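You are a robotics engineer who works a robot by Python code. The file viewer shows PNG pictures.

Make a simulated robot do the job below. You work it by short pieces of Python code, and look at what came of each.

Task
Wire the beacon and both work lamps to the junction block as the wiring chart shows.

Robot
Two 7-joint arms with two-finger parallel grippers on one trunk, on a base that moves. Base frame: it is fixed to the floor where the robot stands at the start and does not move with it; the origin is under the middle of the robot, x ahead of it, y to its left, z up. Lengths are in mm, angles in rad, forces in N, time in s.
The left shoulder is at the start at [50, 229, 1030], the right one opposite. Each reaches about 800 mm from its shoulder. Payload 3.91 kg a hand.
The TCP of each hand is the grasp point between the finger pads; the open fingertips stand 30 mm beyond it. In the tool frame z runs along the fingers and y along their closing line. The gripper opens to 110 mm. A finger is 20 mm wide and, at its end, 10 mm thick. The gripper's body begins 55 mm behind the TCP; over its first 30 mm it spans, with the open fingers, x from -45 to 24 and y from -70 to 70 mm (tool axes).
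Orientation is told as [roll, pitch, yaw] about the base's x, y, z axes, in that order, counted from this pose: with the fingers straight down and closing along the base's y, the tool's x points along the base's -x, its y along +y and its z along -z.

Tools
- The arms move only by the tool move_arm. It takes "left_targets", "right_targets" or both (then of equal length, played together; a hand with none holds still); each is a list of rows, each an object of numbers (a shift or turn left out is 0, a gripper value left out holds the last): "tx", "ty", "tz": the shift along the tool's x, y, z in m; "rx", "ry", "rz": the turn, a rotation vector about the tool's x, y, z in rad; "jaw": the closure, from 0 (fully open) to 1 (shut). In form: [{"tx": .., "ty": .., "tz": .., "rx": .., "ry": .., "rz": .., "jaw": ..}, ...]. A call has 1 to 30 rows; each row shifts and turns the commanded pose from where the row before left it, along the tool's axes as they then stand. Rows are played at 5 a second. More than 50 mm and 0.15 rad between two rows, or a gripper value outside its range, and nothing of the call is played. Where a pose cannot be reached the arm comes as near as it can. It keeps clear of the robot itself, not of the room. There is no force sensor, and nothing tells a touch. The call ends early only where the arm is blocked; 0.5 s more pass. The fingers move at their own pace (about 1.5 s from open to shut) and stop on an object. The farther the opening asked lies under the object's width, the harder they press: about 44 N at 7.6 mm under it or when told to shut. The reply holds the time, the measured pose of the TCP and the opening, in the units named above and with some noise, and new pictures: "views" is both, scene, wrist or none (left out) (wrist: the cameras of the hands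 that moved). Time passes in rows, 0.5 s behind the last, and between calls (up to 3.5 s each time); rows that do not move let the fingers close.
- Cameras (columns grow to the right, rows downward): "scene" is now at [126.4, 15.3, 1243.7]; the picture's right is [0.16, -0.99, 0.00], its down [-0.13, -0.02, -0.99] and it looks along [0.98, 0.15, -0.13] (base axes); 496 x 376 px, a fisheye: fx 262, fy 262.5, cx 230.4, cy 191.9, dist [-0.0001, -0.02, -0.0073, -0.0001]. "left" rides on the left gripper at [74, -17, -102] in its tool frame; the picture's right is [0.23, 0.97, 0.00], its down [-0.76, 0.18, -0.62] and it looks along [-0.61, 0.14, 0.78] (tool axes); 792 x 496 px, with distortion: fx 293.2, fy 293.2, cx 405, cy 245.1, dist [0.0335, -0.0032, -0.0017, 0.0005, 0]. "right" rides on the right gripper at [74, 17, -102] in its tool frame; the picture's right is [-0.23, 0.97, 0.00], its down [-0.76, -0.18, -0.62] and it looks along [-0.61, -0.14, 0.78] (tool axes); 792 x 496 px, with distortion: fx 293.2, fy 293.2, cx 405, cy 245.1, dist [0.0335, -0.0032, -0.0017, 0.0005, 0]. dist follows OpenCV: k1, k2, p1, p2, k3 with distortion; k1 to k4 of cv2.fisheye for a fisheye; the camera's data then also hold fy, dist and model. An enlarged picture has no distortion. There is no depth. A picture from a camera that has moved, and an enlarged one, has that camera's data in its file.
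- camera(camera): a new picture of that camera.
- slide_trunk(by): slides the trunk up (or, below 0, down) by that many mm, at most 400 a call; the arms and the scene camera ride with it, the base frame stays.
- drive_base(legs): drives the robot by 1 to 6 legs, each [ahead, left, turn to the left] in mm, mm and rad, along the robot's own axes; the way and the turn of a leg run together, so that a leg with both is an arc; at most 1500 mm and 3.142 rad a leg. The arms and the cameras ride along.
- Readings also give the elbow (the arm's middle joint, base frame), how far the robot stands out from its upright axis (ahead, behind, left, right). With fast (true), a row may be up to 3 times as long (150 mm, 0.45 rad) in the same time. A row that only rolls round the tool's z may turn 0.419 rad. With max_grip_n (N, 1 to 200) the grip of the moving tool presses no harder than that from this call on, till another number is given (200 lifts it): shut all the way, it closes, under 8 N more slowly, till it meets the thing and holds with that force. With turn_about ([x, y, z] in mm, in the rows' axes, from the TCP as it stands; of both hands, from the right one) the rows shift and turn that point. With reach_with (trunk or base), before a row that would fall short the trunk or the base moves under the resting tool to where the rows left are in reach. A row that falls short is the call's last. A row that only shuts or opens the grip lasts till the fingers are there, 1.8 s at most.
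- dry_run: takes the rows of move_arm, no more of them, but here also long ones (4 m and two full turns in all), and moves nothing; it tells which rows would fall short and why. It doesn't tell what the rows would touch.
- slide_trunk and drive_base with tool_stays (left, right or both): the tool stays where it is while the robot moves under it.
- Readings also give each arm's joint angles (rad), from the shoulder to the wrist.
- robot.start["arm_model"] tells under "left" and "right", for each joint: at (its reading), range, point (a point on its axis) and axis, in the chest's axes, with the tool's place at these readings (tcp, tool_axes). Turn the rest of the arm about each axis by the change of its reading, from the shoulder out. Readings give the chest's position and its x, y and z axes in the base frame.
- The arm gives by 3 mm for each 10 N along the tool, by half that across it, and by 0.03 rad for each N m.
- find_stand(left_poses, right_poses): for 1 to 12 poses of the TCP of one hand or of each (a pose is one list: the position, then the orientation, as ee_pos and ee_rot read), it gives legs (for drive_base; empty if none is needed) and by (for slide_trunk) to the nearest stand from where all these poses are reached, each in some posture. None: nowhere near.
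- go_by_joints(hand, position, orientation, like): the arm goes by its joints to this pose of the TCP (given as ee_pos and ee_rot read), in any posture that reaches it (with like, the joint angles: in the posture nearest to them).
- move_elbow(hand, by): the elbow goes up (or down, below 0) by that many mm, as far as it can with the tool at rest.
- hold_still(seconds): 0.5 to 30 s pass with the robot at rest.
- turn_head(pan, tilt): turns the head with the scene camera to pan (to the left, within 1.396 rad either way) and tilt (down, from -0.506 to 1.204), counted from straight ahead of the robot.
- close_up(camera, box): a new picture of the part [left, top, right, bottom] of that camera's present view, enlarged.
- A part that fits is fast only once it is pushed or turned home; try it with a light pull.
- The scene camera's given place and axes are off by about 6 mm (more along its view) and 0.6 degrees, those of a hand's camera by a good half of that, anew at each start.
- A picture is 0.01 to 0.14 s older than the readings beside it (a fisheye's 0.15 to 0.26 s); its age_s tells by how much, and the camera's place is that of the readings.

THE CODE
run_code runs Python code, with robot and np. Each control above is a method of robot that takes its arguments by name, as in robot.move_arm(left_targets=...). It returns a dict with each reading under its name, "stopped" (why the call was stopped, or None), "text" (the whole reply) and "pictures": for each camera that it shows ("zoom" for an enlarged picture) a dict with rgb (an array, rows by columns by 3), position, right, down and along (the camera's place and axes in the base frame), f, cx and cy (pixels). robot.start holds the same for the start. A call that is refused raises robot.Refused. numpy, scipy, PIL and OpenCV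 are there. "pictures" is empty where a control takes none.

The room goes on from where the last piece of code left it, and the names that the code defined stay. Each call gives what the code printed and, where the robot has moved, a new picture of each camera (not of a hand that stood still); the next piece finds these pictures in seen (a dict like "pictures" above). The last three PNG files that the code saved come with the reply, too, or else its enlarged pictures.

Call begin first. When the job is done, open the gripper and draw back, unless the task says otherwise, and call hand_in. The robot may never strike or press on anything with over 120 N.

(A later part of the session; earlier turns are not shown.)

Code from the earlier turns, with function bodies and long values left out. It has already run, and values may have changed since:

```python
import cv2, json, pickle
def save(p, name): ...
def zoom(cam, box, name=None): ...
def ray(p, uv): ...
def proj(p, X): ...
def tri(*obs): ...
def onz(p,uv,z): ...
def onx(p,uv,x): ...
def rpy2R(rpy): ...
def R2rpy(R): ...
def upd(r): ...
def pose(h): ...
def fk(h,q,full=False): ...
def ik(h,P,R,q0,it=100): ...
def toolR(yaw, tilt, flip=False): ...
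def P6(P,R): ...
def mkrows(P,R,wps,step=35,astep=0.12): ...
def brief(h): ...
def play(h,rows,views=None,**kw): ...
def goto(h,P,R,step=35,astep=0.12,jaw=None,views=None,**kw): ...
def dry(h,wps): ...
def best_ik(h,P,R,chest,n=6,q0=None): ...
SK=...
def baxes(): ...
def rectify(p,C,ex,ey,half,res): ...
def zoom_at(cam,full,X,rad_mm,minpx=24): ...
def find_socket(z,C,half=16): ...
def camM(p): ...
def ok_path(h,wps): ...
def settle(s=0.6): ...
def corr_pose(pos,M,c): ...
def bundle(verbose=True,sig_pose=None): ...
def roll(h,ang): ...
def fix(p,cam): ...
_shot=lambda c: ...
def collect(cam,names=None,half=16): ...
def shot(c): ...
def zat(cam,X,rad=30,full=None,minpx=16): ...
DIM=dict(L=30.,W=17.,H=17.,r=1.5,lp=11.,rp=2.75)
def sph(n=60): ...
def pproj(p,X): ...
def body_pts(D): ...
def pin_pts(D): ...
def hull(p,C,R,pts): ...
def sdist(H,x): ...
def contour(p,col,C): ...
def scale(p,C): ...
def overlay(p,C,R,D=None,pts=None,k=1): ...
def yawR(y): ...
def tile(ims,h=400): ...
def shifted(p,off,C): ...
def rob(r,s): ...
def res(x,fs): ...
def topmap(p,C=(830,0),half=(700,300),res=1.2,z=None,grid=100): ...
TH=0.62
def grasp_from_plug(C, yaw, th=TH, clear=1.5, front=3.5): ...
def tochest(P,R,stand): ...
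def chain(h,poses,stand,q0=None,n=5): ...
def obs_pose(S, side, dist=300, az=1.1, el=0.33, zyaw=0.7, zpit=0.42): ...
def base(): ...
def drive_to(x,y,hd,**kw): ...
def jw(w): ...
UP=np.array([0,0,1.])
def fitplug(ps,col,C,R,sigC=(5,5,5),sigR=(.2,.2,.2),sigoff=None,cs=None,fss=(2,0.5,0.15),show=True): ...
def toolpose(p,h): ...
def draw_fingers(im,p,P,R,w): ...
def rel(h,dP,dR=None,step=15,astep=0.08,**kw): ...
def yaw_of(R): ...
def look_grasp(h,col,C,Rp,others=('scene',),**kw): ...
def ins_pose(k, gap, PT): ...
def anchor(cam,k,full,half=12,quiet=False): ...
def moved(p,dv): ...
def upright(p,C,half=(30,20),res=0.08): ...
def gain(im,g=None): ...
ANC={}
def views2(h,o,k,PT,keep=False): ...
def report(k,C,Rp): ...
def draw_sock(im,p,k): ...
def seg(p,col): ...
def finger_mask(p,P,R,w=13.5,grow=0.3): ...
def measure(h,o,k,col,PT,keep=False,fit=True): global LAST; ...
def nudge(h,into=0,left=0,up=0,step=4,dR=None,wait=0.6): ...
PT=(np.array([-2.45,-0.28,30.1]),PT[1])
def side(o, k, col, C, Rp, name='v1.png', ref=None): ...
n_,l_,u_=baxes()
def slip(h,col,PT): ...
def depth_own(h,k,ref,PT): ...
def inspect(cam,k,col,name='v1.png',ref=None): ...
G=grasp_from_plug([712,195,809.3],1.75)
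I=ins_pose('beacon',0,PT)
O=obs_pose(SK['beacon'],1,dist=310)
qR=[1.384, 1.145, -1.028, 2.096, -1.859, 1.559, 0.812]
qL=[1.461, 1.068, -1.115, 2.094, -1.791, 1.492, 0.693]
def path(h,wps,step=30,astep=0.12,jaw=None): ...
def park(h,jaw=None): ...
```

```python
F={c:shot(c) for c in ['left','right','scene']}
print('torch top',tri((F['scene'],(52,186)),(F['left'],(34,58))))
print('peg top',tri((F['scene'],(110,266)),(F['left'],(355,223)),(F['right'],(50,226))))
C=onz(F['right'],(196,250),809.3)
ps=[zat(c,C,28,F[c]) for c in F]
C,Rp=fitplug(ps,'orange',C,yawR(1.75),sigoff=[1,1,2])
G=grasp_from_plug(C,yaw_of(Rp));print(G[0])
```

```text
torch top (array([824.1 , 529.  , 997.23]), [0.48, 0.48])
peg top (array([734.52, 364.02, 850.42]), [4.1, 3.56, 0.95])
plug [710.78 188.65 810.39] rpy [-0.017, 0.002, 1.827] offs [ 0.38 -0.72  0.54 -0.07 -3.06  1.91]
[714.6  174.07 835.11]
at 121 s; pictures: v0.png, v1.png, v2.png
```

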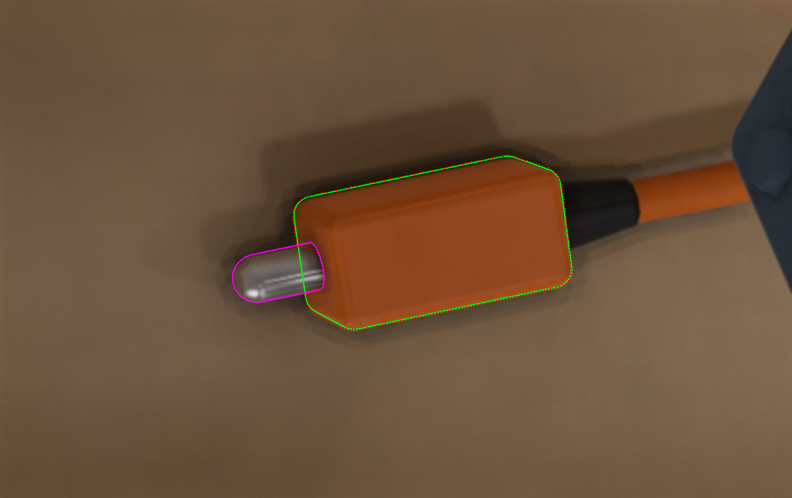

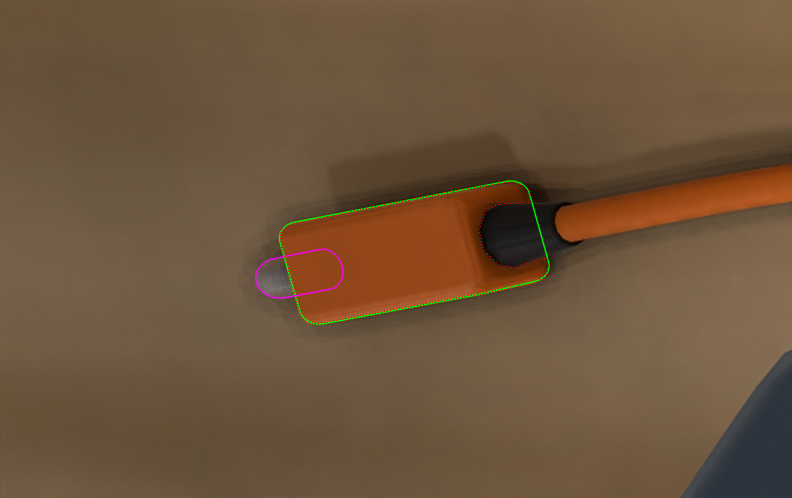

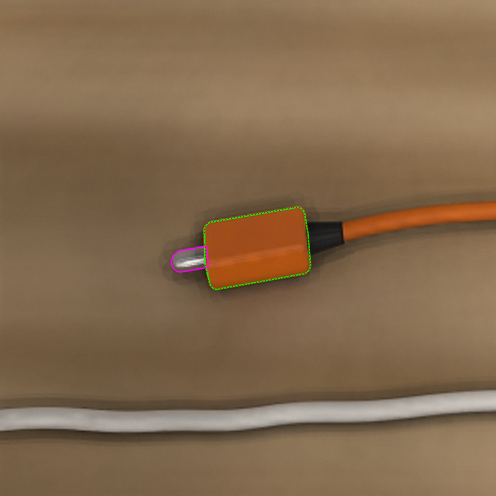

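```python
r=path('left',[([720,400,1100],toolR(-0.3,0.55,True))])
r=path('right',[(G[0]+[0,-80,150],toolR(1.2,TH,True)),(G[0]+UP*90,G[1])],jaw=jw(28))
r=path('right',[(G[0]+UP*40,G[1])],step=15);settle()
C,Rp,P,R=look_grasp('right','orange',C,Rp,sigR=(.02,.02,.2))
p=zat('right',C,28);save(draw_fingers(p['rgb'].copy(),p,P,R,27.8),'v2.png')
print('to go',grasp_from_plug(C,yaw_of(Rp))[0]-P)
```

```text
left pos [720.4, 401.0, 1100.7] rot [0.003, 0.549, 2.838] w 109.8 q [1.374, 1.328, -0.867, 2.1, -1.555, 1.527, 0.382] elb [414.3, 597.5, 1125.2] stop None
right pos [714.6, 172.3, 923.5] rot [-0.005, 0.619, -1.312] w 28.4 q [1.211, 0.318, -1.302, 1.702, -1.618, 1.201, -0.475] elb [668.4, -223.3, 1027.6] stop None
right pos [714.9, 176.0, 875.7] rot [0.006, 0.618, -1.316] w 28.4 q [1.134, 0.312, -1.354, 1.665, -1.691, 1.124, -0.517] elb [658.8, -221.1, 1009.4] stop None
plug [710.89 189.71 808.27] rpy [-0.022, 0.002, 1.827] offs [ 0. -0.]
tcp(cam) [714.77 175.41 875.39] plug in tool [-26.84  -0.6   63.27] offset world [ -3.88  14.3  -67.12]
to go [ -0.07  -0.28 -42.39]
at 128 s; pictures: scene, right, left, v0.png, v1.png, v2.png
```

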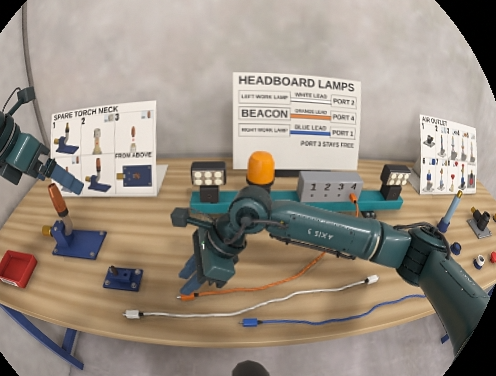

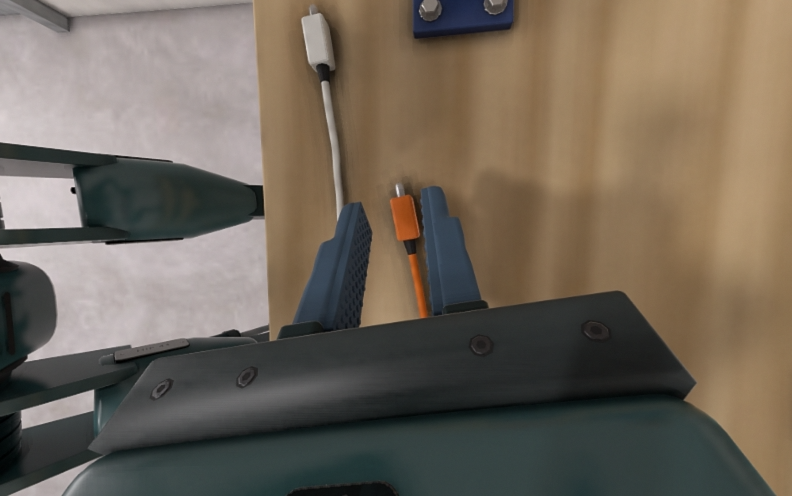

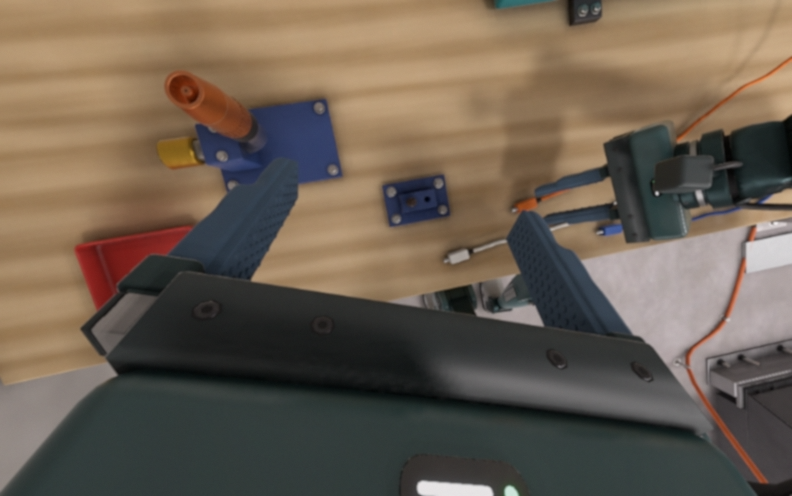

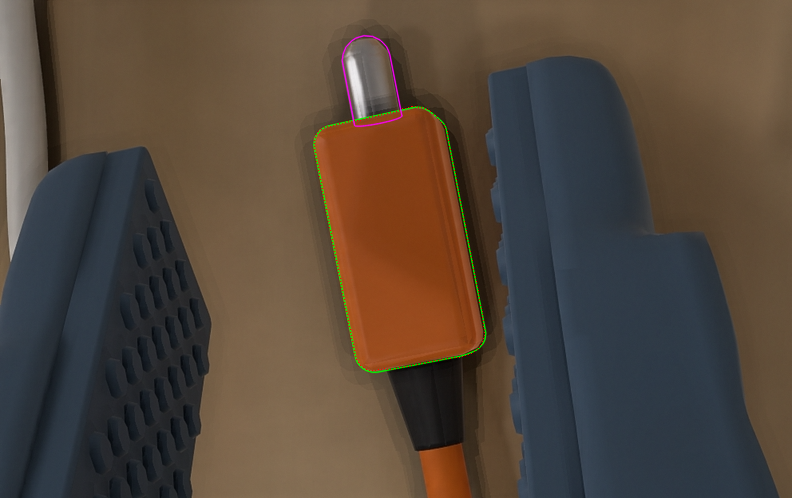

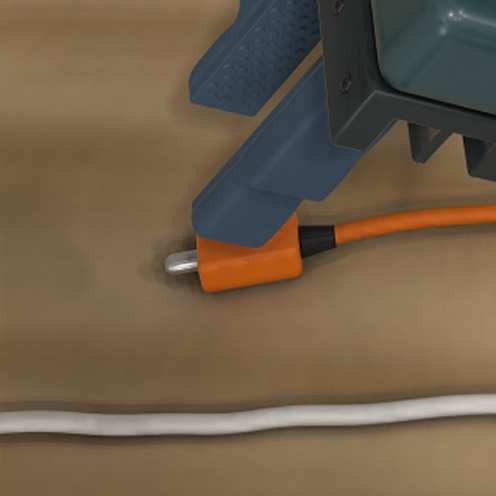

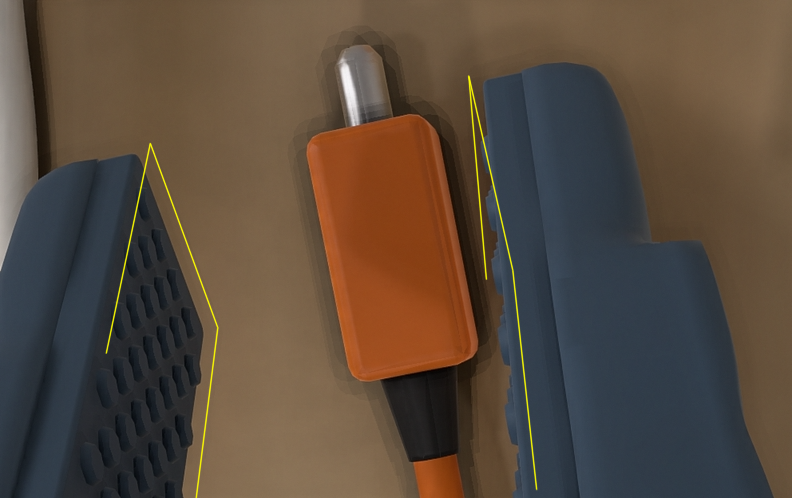

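```python
def descend_and_grip(h,col,C,Rp,P,R,front=3.5,fitf=None):
    fitf=fitf or (lambda C,Rp: look_grasp(h,col,C,Rp,others=(),sigR=(.02,.02,.2)))
    Gp,GR=grasp_from_plug(C,yaw_of(Rp),front=front)
    r=rel(h,Gp-P+UP*4,GR@R.T,step=10);settle();brief(h)
    C,Rp,P,R=fitf(C,Rp)
    Gp,GR=grasp_from_plug(C,yaw_of(Rp),front=front);d=Gp-P;print('to go',d)
    assert np.abs(d[:2]).max()<3.5 and -7.5<d[2]<0
    r=rel(h,d,step=5);settle()
    C,Rp,P,R=fitf(C,Rp)
    PT=(R.T@(C-P),R.T@Rp)
    r=play(h,[dict(jaw=jw(17))]);r=play(h,[dict(jaw=1.0),{}]);brief(h)
    r=rel(h,UP*25,step=8);settle();brief(h)
    PT=(PT[0]*[1,0,1],toolR(0,TH,True).T)
    return PT
def refit_own(h,col,PT):
    full=shot(h);P,R=toolpose(full,h);C=P+R@PT[0];Rp=R@PT[1]
    p=upright(zat(h,C+Rp[:,0]*5,32,full),C+Rp[:,0]*5,(22,28))
    m=seg(p,col);cc,_=cv2.findContours(m,cv2.RETR_EXTERNAL,cv2.CHAIN_APPROX_NONE)
    c=np.concatenate([a[:,0] for a in cc if len(a)>40]).astype(float)[::2]
    fm=cv2.dilate(finger_mask(p,P,R),np.ones((13,13),np.uint8));c=c[fm[c[:,1].astype(int),c[:,0].astype(int)]==0]
    c=c[np.abs(sdist(hull(p,C,Rp,body_pts(DIM)),c)*scale(p,C))<1.5]
    C,Rp=fitplug([p],col,C,Rp,sigC=(1,1,.1),sigR=(.002,.002,.002),sigoff=[.01],cs=[c],fss=(0.4,0.15),show=False)
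    save(overlay(dict(p,rgb=gain(p['rgb'])),C,Rp,pts=c),'v1.png')
    print('plug in tool',R.T@(C-P));return (R.T@(C-P),PT[1])
PT=descend_and_grip('right','orange',C,Rp,P,R);print(PT[0])
PT=refit_own('right','orange',PT)
```

```text
right pos [715.6, 175.1, 838.2] rot [0.004, 0.617, -1.307] w 28.4 q [1.075, 0.305, -1.388, 1.613, -1.721, 1.072, -0.581] elb [650.6, -219.8, 990.7] stop None
plug [711.07 188.24 808.05] rpy [-0.033, 0.004, 1.833] offs [0. 0.]
tcp(cam) [714.56 173.92 836.8 ] plug in tool [-4.64  0.17 31.97] offset world [ -3.49  14.32 -28.75]
to go [ 0.41 -0.24 -4.03]
plug [709.51 189.18 808.52] rpy [-0.041, 0.006, 1.834] offs [ 0. -0.]
tcp(cam) [713.37 174.85 833.44] plug in tool [-2.4   0.02 28.91] offset world [ -3.86  14.33 -24.92]
right pos [714.0, 174.5, 833.6] rot [-0.004, 0.618, -1.314] w 12.7 q [1.068, 0.302, -1.389, 1.599, -1.714, 1.07, -0.592] elb [652.7, -218.4, 989.3] stop None
right pos [715.5, 175.8, 857.9] rot [-0.004, 0.618, -1.314] w 12.7 q [1.107, 0.309, -1.367, 1.632, -1.691, 1.107, -0.557] elb [654.5, -218.9, 997.8] stop None
[-2.4   0.   28.91]
plug [710.8  189.38 834.1 ] rpy [0.005, 0.001, 1.831] offs [ 0. -0.]
plug in tool [-2.33  0.26 28.98]
at 134 s; pictures: scene, right, v0.png, v1.png
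```

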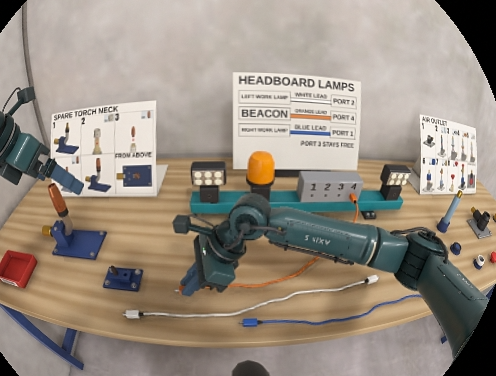

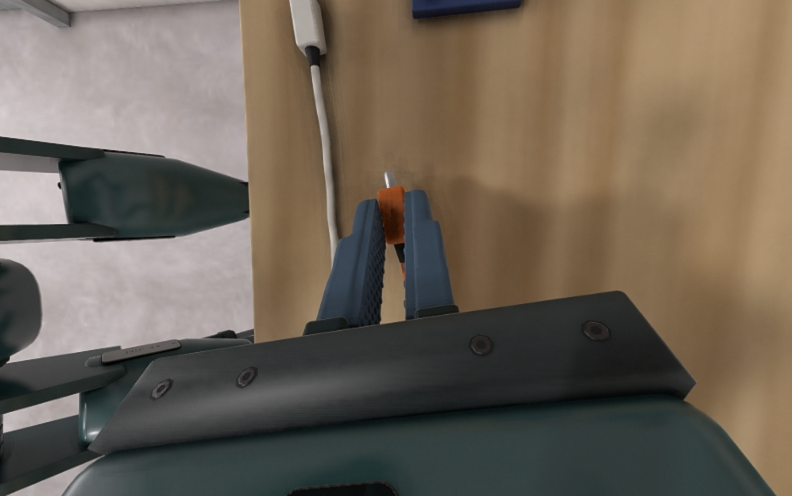

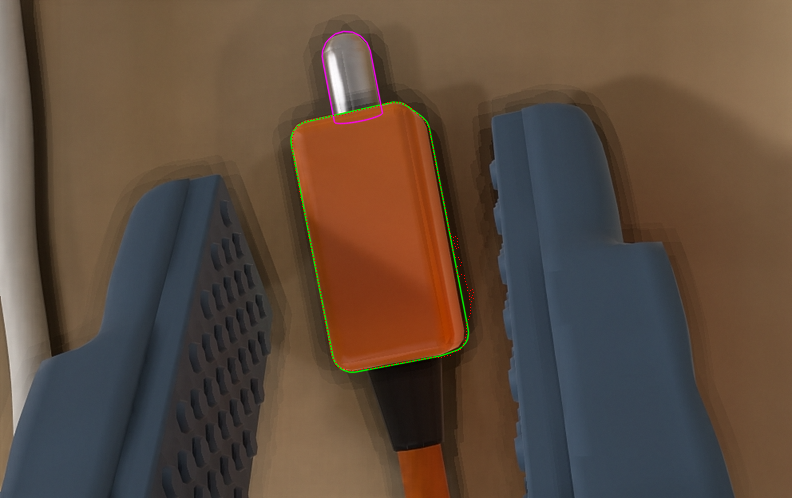

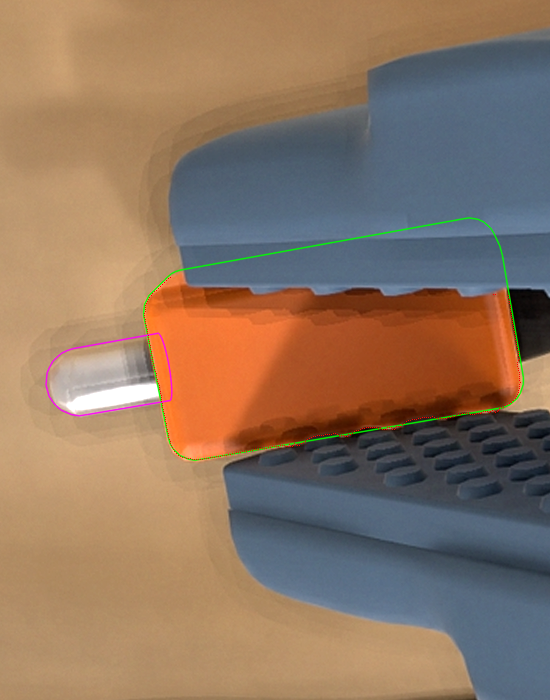

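```python
I=ins_pose('beacon',25,PT)
r=path('right',[([725,165,895],toolR(1.75,TH,True)),([810,125,905],toolR(1.15,TH,True)),([875,70,905],toolR(0.55,TH,True)),I],step=15,astep=0.08)
O=obs_pose(SK['beacon'],1,dist=310)
r=path('left',[(O[0]+[-50,50,80],O[1]),O],step=25);settle()
e,C,Rp,PT1=measure('right','left','beacon','orange',PT)
```

```text
right pos [913.5, 29.4, 900.6] rot [-0.005, 0.621, -3.069] w 12.7 q [1.189, 0.386, -1.265, 1.536, -2.475, 1.398, 1.082] elb [662.8, -244.4, 1019.7] stop None
left pos [862.3, 169.1, 950.6] rot [1.152, -0.001, -2.197] w 109.8 q [0.867, 0.703, -1.014, 1.892, -2.475, 0.682, 2.026] elb [528.0, 494.6, 974.2] stop None
  right beacon score 0.81 r 3.23 rms 0.04 seen-known [ 0.04 -0.52  0.96]
  left beacon score 0.86 r 3.24 rms 0.03 seen-known [-0.07  0.96  0.09]
by own camera and grip:
TIP: into -25.78 left -2.08 up -0.37 | roll 0.004 pitch(down) 0.000 yaw 0.001
plug [927.88  30.68 876.18] rpy [0.002, 0.002, 0.076] offs [ 0. -0.  0. -0.]
TIP: into -25.86 left -2.35 up -0.26 | roll 0.002 pitch(down) 0.002 yaw 0.003
plug in tool [-2.29  0.59 28.81]
at 145 s; pictures: scene, right, left, v0.png, v1.png
```

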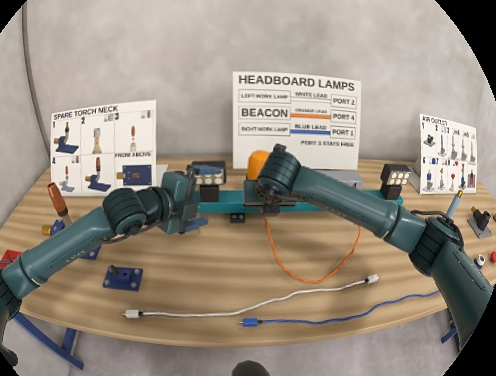

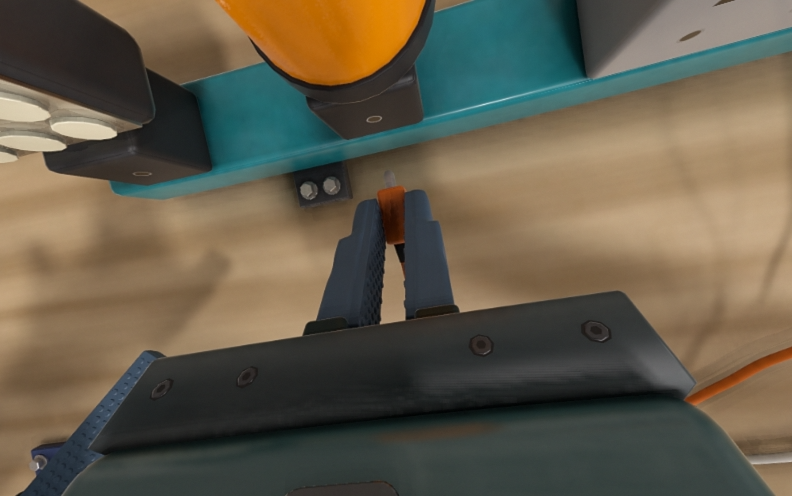

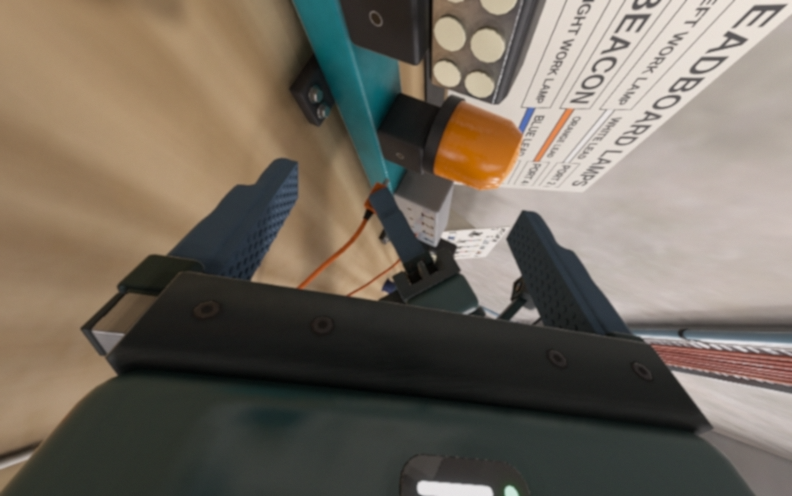

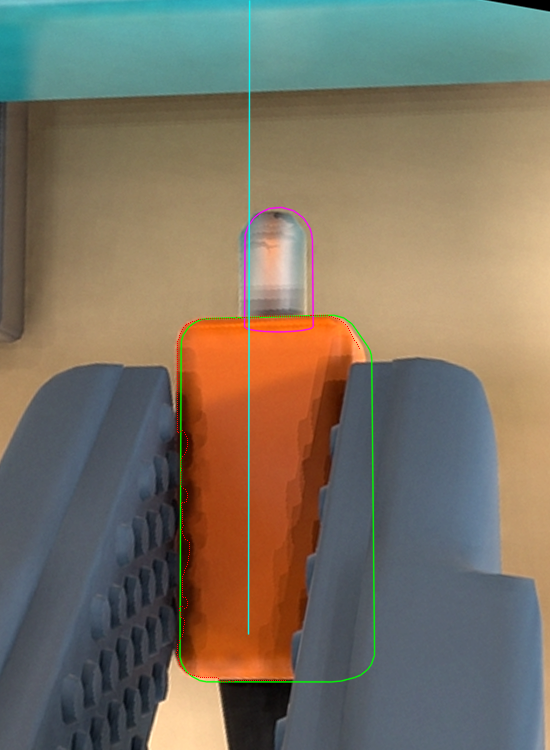

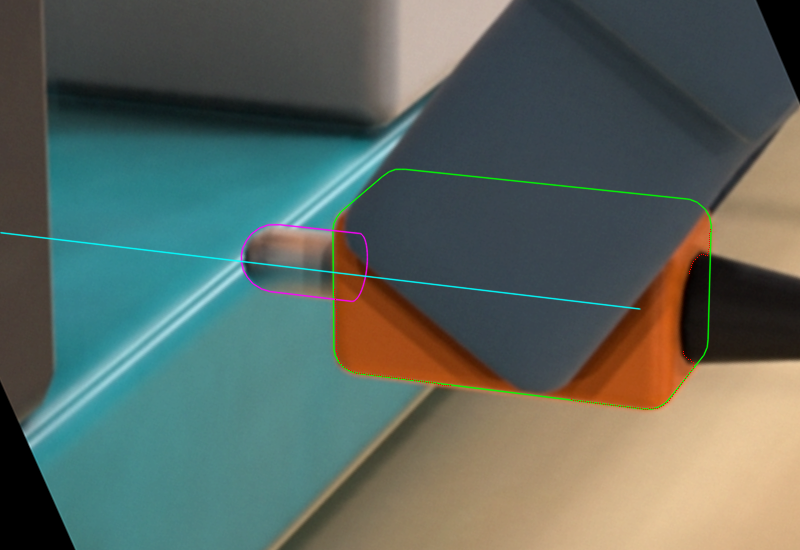

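```python
PT=(np.array([-2.3,0.15,28.9]),PT[1])
import inspect as _i
def measure(h,o,k,col,PT,keep=False,fit=True):
    ps,C,Rp,P,R=views2(h,o,k,PT,keep)
    print('by own camera and grip:');e=report(k,C,Rp)
    cs=[]
    for j,p in enumerate(ps):
        m=seg(p,col);cc,_=cv2.findContours(m,cv2.RETR_EXTERNAL,cv2.CHAIN_APPROX_NONE)
        c=np.concatenate([a[:,0] for a in cc if len(a)>40]).astype(float)[::2]
        fm=cv2.dilate(finger_mask(p,P,R),np.ones((13,13),np.uint8))
        c=c[fm[c[:,1].astype(int),c[:,0].astype(int)]==0]
        if j==0:   # leave out the shaded flanks between the fingers
            t=np.array([(onz(p,x,C[2]+5)-C)@Rp[:,0] for x in c]);c=c[(t>10.3)|(t<-13)]
        cs.append(c[np.abs(sdist(hull(p,C,Rp,body_pts(DIM)),c)*scale(p,C))<1.5])
    if fit:
        C,Rp=fitplug(ps,col,C,Rp,sigC=(1,0.3,1.5),sigR=(.005,.03,.003),sigoff=[.02,.02],cs=cs,fss=(0.4,0.15),show=False)
        e=report(k,C,Rp);print('plug in tool',R.T@(C-P))
    ims=[draw_sock(overlay(dict(p,rgb=gain(p['rgb'])),C,Rp,pts=c),p,k) for p,c in zip(ps,cs)]
    save(ims[0],'v0.png');save(ims[1],'v1.png')
    global LAST;LAST=dict(ps=ps,C=C,Rp=Rp,P=P,R=R,e=e)
    return e,C,Rp,(R.T@(C-P),R.T@Rp)
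r=nudge('right',16,1.9,0.3);brief('right')
e,C,Rp,PT1=measure('right','left','beacon','orange',PT)
```

```text
right pos [927.5, 33.8, 901.9] rot [-0.005, 0.621, -3.069] w 12.7 q [1.201, 0.353, -1.264, 1.456, -2.468, 1.367, 1.049] elb [665.9, -232.6, 1027.6] stop None
  right beacon score 0.68 r 3.22 rms 0.04 seen-known [-0.02  0.23  1.97]
  left beacon score 0.84 r 3.24 rms 0.03 seen-known [-0.07  0.94  0.05]
by own camera and grip:
TIP: into -10.50 left 0.76 up 0.33 | roll 0.004 pitch(down) -0.001 yaw 0.002
plug [942.94  34.84 876.66] rpy [0.003, 0.004, 0.075] offs [-0. -0.  0. -0.]
TIP: into -10.53 left 0.68 up 0.17 | roll 0.003 pitch(down) 0.004 yaw 0.002
plug in tool [-2.34  0.23 28.9 ]
at 147 s; pictures: scene, right, v0.png, v1.png
```

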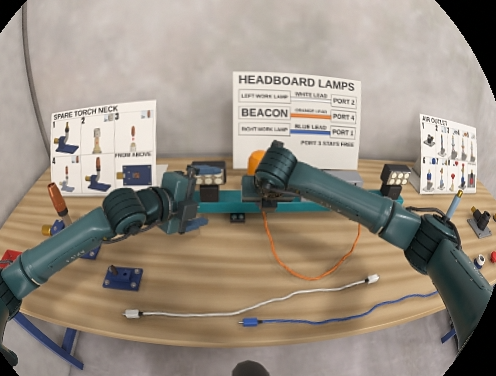

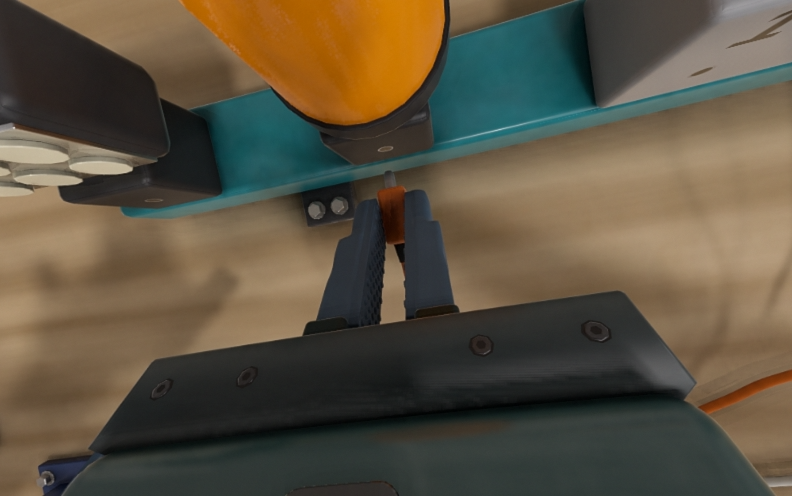

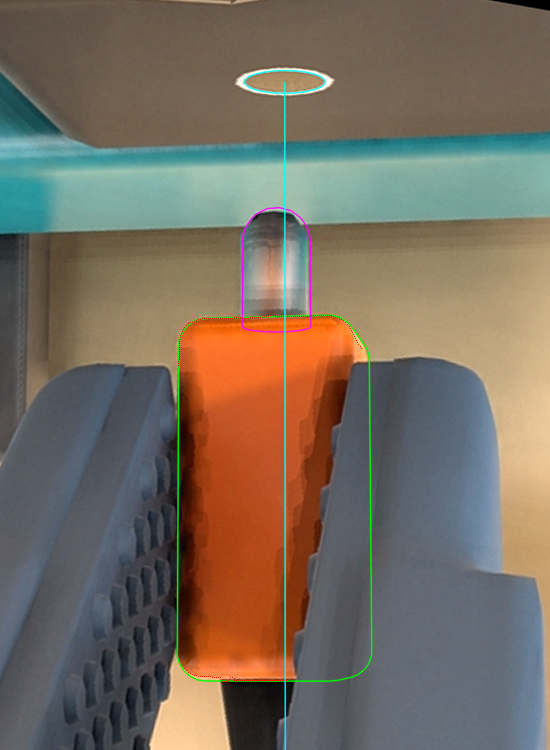

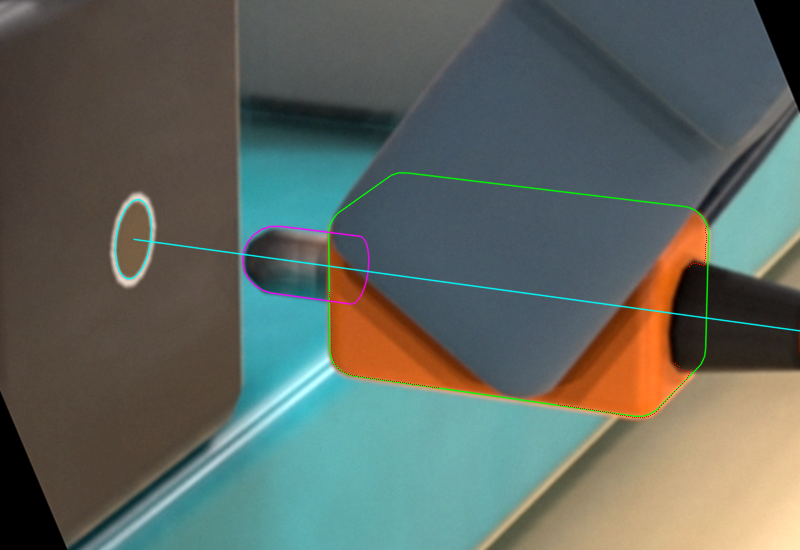

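```python
r=nudge('right',8.5,-0.7,-0.2);brief('right')
e,C,Rp,PT1=measure('right','left','beacon','orange',PT)
```

```text
right pos [936.3, 34.4, 901.6] rot [-0.006, 0.622, -3.071] w 12.7 q [1.208, 0.34, -1.26, 1.414, -2.461, 1.347, 1.026] elb [668.1, -230.7, 1028.2] stop None
  right beacon score 0.46 r 3.08 rms 0.38 seen-known [-0.07  1.   -6.63]
  (old anchor for right )
  left beacon score 0.70 r 3.25 rms 0.03 seen-known [-0.07  0.94  0.06]
by own camera and grip:
TIP: into -1.08 left -1.05 up 0.52 | roll 0.006 pitch(down) -0.000 yaw 0.002
plug [952.47  33.75 876.44] rpy [0.005, 0.004, 0.075] offs [-0.   -0.01  0.01  0.  ]
TIP: into -1.10 left -1.10 up -0.03 | roll 0.005 pitch(down) 0.004 yaw 0.002
plug in tool [-2.59  0.2  29.26]
at 148 s; pictures: scene, right, v0.png, v1.png
```

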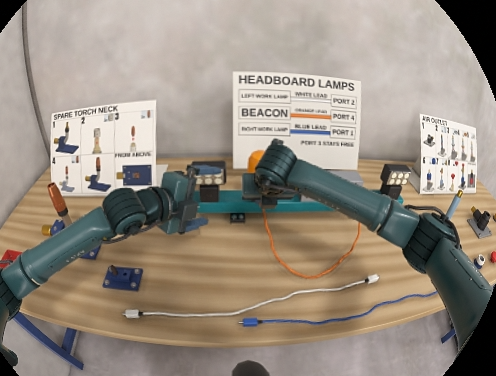

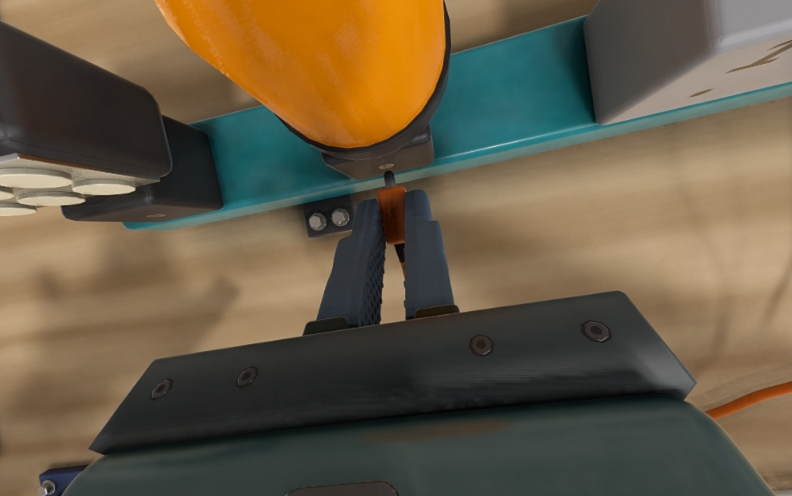

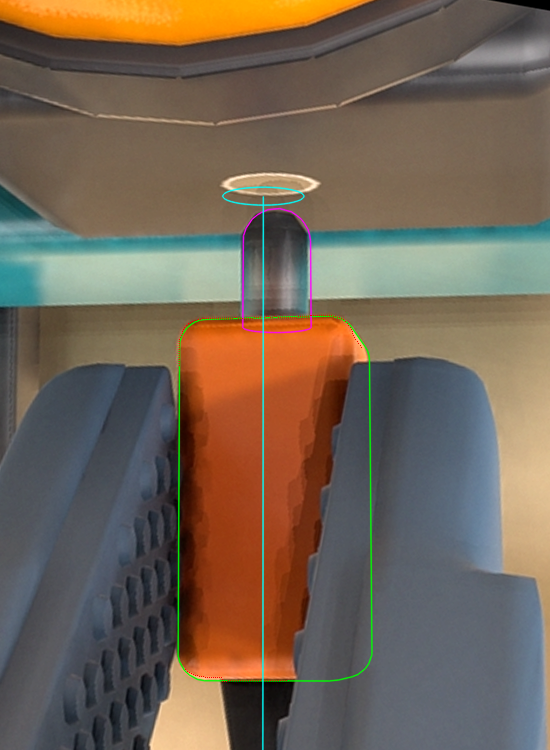

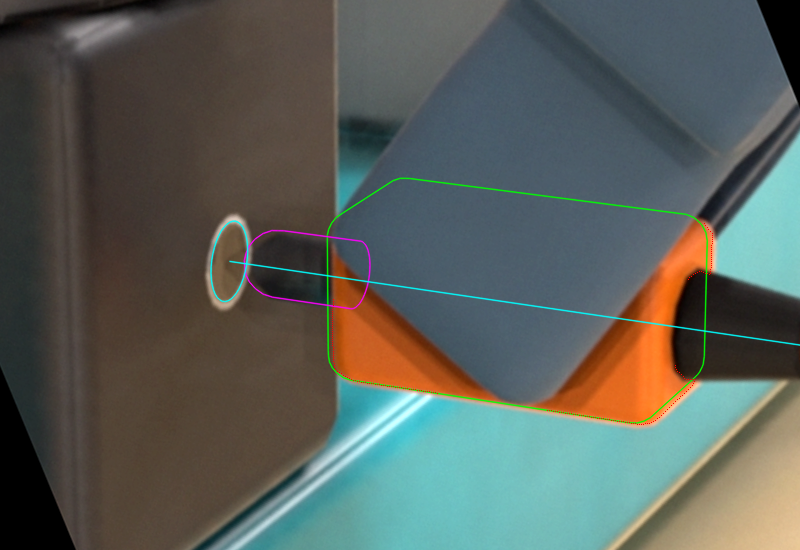

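```python
def remark(h,k,col,uv,PT,j=0):
    p=LAST['ps'][j];o,d=ray(p,uv);e=SK[k]-o;ANC[h]=ANC[h]+(e-d*(e@d))
    return ANC[h]
remark('right','beacon','orange',(271,184),PT)
e,C,Rp,PT1=measure('right','left','beacon','orange',PT,keep=True)
```

```text
(old anchor for right )
  (old anchor for left )
by own camera and grip:
TIP: into -2.01 left -0.36 up 0.41 | roll 0.006 pitch(down) -0.000 yaw 0.002
plug [951.51  34.44 876.78] rpy [0.007, 0.004, 0.075] offs [ 0.    0.01 -0.01 -0.  ]
TIP: into -2.01 left -0.35 up 0.29 | roll 0.007 pitch(down) 0.004 yaw 0.002
plug in tool [-2.3   0.13 28.91]
at 148 s; pictures: v0.png, v1.png
```

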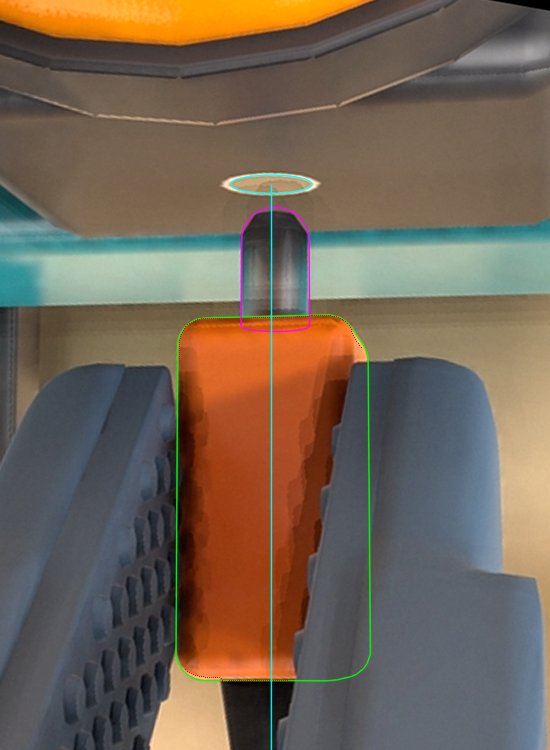

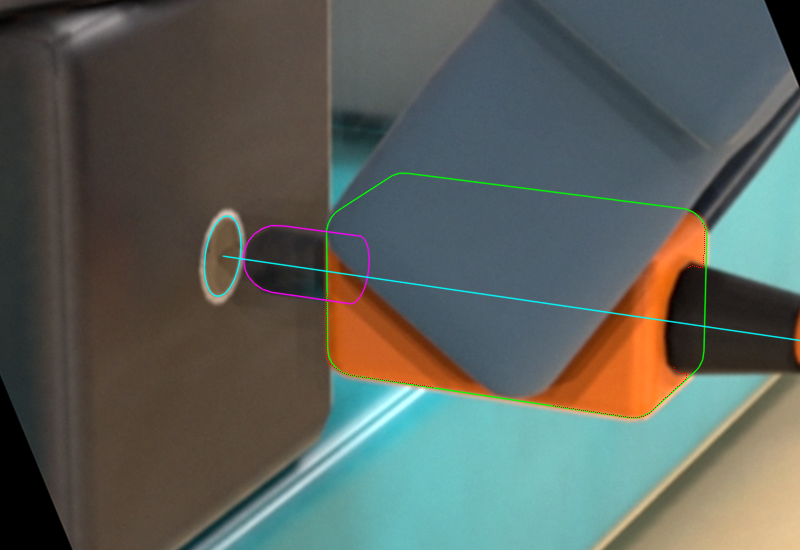

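```python
r=nudge('right',3,0.3,-0.3,step=1.5,wait=0)
r=nudge('right',5,0,-0.5,step=1.5);brief('right')
C,Rp=side('left','beacon','orange',SK['beacon']-n_*(23.7-4),Rp)
```

```text
right pos [943.4, 33.6, 901.6] rot [-0.005, 0.614, -3.07] w 12.7 q [1.215, 0.325, -1.258, 1.375, -2.452, 1.339, 1.007] elb [668.6, -225.2, 1026.9] stop None
plug [957.59  35.27 876.76] rpy [0.007, 0.013, 0.075] offs [-0. -0.]
TIP: into 4.11 left 0.04 up 0.05 | roll 0.007 pitch(down) 0.013 yaw 0.002
gap body-face 5.59
at 151 s; pictures: scene, right, v1.png
```

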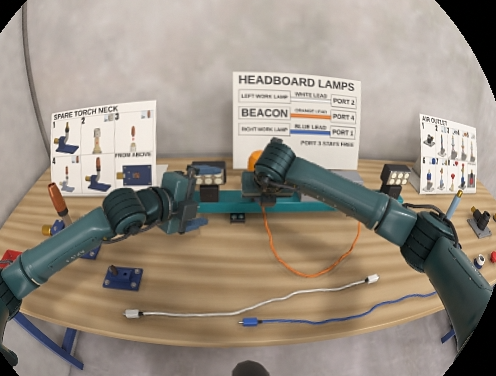

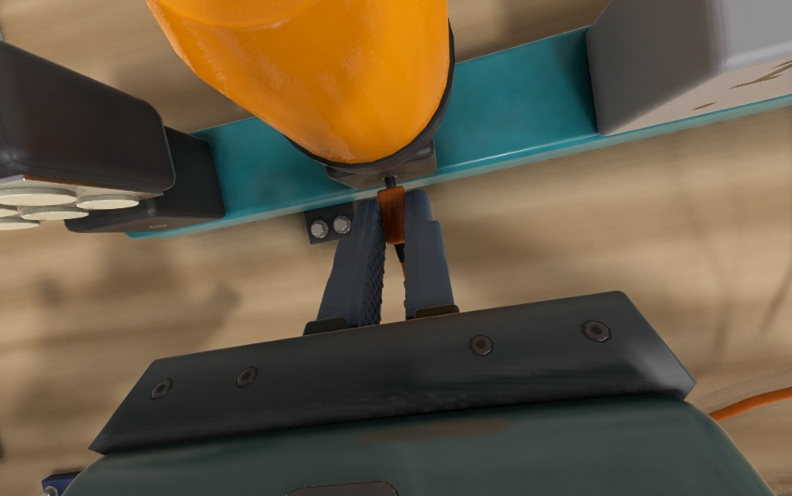

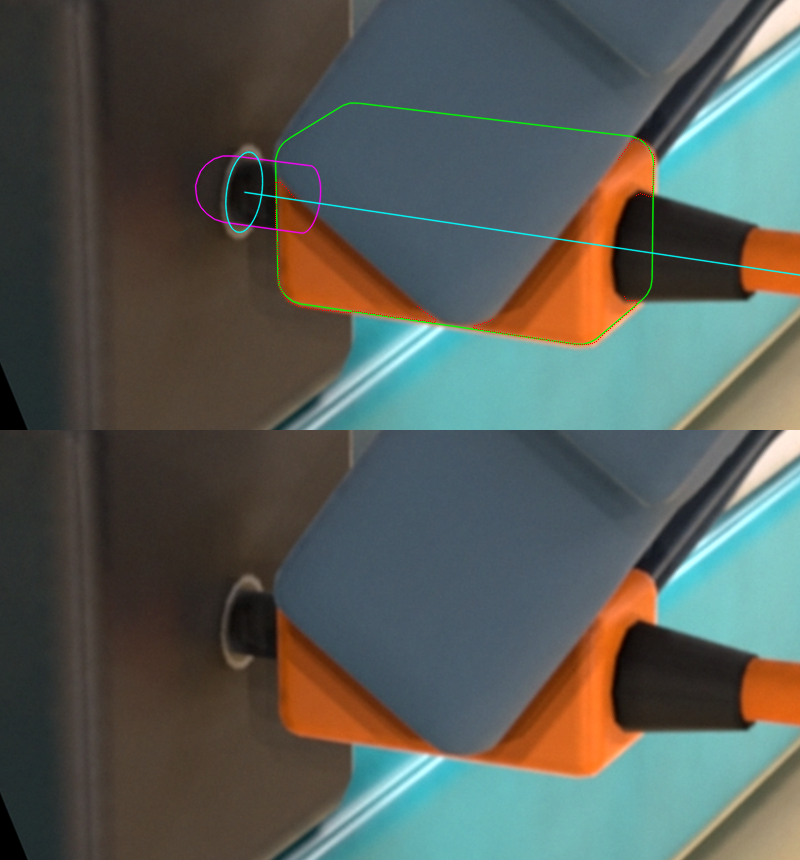

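```python
REF={}
def setref(o,ref):
    REF[o]=(ref,anchor(o,ref,shot(o)),ANC[o].copy());print(REF[o])
def side2(o,k,col,depth,Rp):
    ref,a0,A0=REF[o];a=anchor(o,ref,shot(o),quiet=True)
    if a is not None and a0 is not None: ANC[o]=A0+(a-a0);print('sway',a-a0)
    return side(o,k,col,SK[k]-baxes()[0]*(23.7-depth),Rp)
setref('left','lampL')
r=nudge('right',9,0,-1.3,step=1.5);brief('right')
C,Rp=side2('left','beacon','orange',9,Rp)
```

```text
left lampL score 0.89 r 3.24 rms 0.04 seen-known [-0.04  0.61  0.14]
('lampL', array([-0.25, -0.37,  0.06]), array([-0.33, -0.28,  0.2 ]))
right pos [950.2, 35.1, 901.3] rot [-0.004, 0.614, -3.07] w 12.7 q [1.22, 0.311, -1.257, 1.335, -2.445, 1.325, 0.99] elb [670.6, -220.6, 1032.2] stop None
sway [ 0.44 -0.34  1.03]
plug [963.91  35.75 876.52] rpy [0.007, 0.029, 0.076] offs [-0.  0.]
TIP: into 10.44 left 0.07 up -0.55 | roll 0.007 pitch(down) 0.029 yaw 0.003
gap body-face -0.74
at 153 s; pictures: scene, right, v1.png
```

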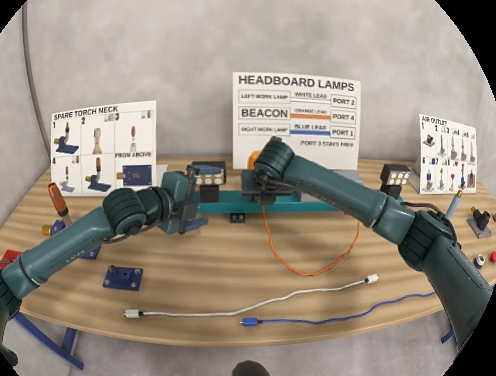

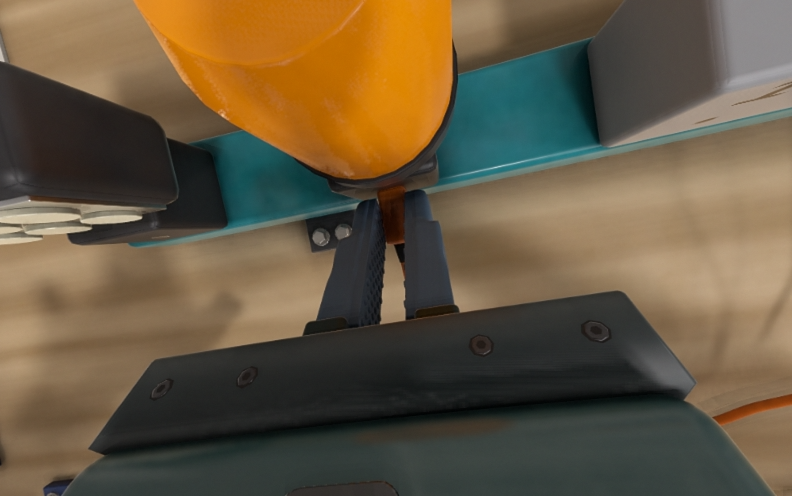

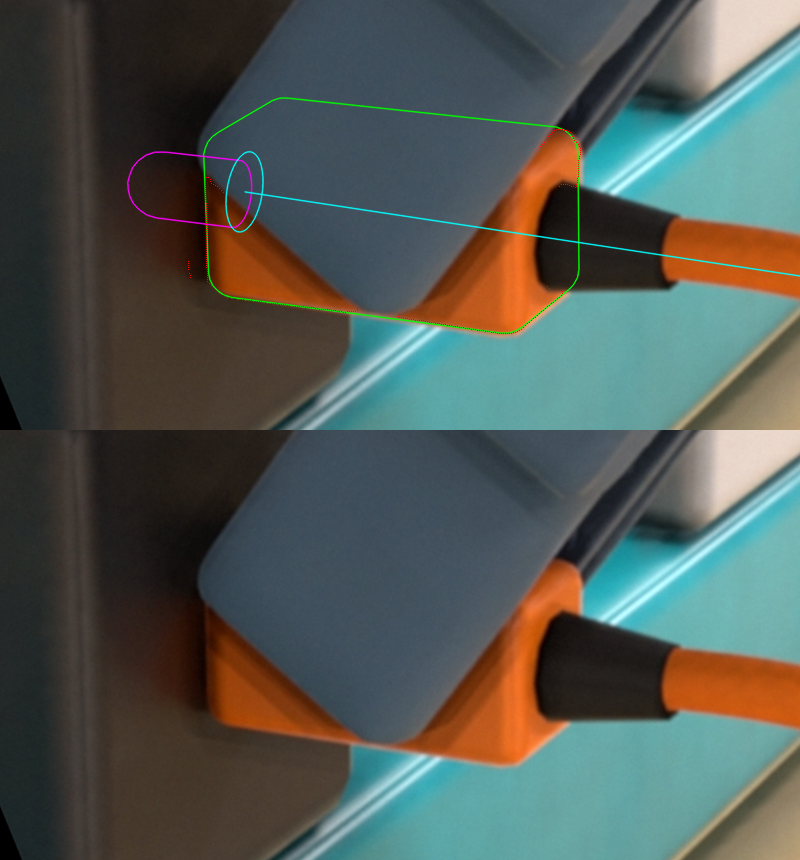

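```python
r=nudge('right',1.5,0,-0.2,step=1.5);brief('right')
C,Rp=side2('left','beacon','orange',10,Rp)
r=nudge('right',-6,0,1.8,step=2);brief('right')
C,Rp=side2('left','beacon','orange',10,Rp)
r=nudge('right',-2,0,0.3,step=2);brief('right')
C,Rp=side2('left','beacon','orange',10,Rp)
```

```text
right pos [950.3, 35.2, 901.4] rot [-0.005, 0.612, -3.072] w 12.7 q [1.222, 0.307, -1.257, 1.332, -2.443, 1.325, 0.988] elb [669.3, -220.1, 1031.4] stop None
sway [ 0.42 -0.38  1.05]
plug [963.98  35.75 876.56] rpy [0.007, 0.032, 0.076] offs [-0.  0.]
TIP: into 10.51 left 0.07 up -0.59 | roll 0.007 pitch(down) 0.032 yaw 0.003
gap body-face -0.81
right pos [950.0, 35.1, 901.1] rot [-0.003, 0.62, -3.071] w 12.7 q [1.218, 0.316, -1.258, 1.347, -2.452, 1.323, 0.995] elb [669.6, -220.4, 1031.0] stop None
sway [-0.25 -0.04 -0.32]
plug [963.62  35.71 876.76] rpy [0.007, 0.024, 0.076] offs [-0.  0.]
TIP: into 10.15 left 0.06 up -0.21 | roll 0.007 pitch(down) 0.024 yaw 0.003
gap body-face -0.45
right pos [949.9, 35.0, 900.9] rot [-0.006, 0.626, -3.07] w 12.7 q [1.216, 0.319, -1.258, 1.358, -2.459, 1.321, 1.002] elb [668.1, -223.4, 1027.6] stop None
sway [-0.44 -0.44 -0.12]
plug [963.47  35.71 876.55] rpy [0.007, 0.017, 0.076] offs [-0.  0.]
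TIP: into 10.00 left 0.07 up -0.24 | roll 0.007 pitch(down) 0.017 yaw 0.003
gap body-face -0.30
at 157 s; pictures: scene, v1.png
```

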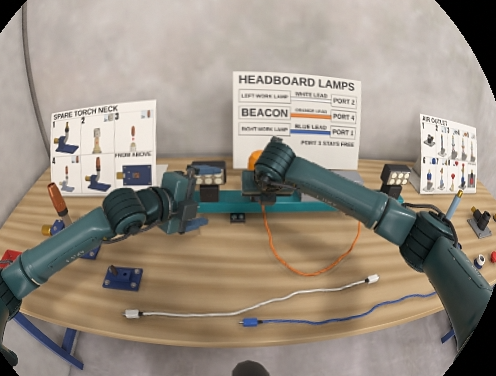

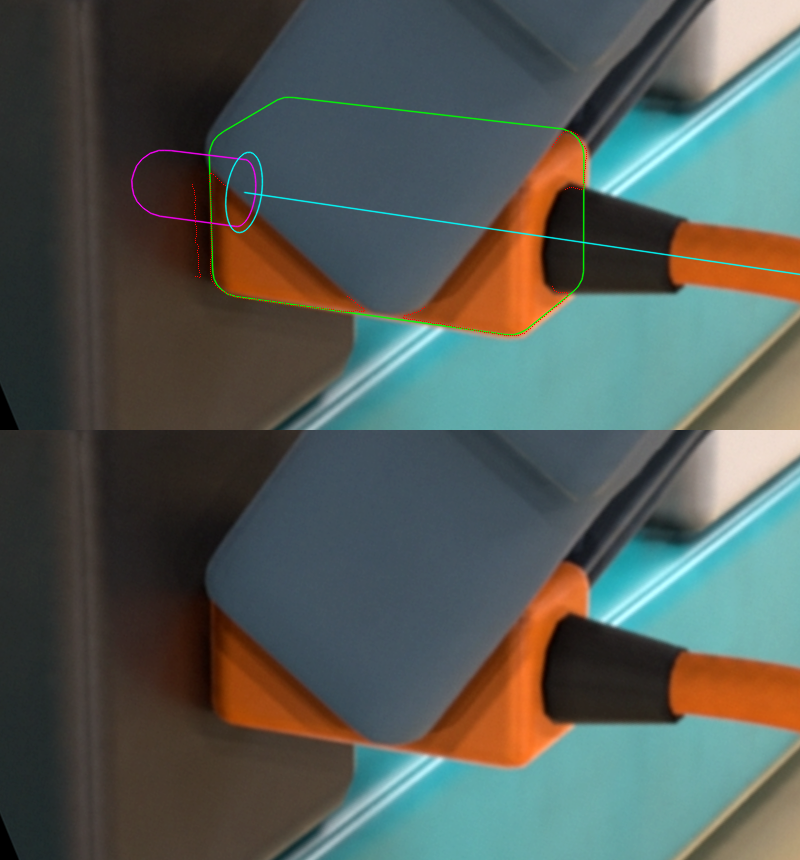

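```python
def release(h,w=26):
    r=nudge(h,1.3,0,-0.2,step=2,wait=0)
    r=play(h,[dict(jaw=jw(w)),{}]);brief(h)
    r=nudge(h,-25,0,30,step=8,wait=0)
    r=nudge(h,-60,0,60,step=25);brief(h)
def seated(cam,k,col,ref=None,name='v1.png'):
    full=shot(cam);n,l,u=baxes();a=None
    if ref: a=anchor(cam,ref,full)
    if a is None: a=np.zeros(3)
    mid=SK[k]-n*14
    p=upright(moved(zat(cam,mid-a,40,full),a),mid,(32,22));save(gain(p['rgb']),name);return p
release('right')
p=seated('left','beacon','orange','lampL')
save(topmap(shot('scene')),'v0.png')
```

```text
right pos [950.0, 35.1, 900.9] rot [-0.007, 0.623, -3.079] w 26.5 q [1.218, 0.314, -1.258, 1.349, -2.459, 1.326, 1.007] elb [669.4, -222.0, 1028.0] stop None
right pos [864.4, 27.1, 990.8] rot [-0.007, 0.623, -3.079] w 26.5 q [1.297, 0.426, -1.182, 1.775, -2.363, 1.655, 1.157] elb [669.7, -255.0, 1055.6] stop None
  left lampL score 0.88 r 3.24 rms 0.04 seen-known [-0.11  1.46  0.57]
at 161 s; pictures: scene, right, v1.png, v0.png
```

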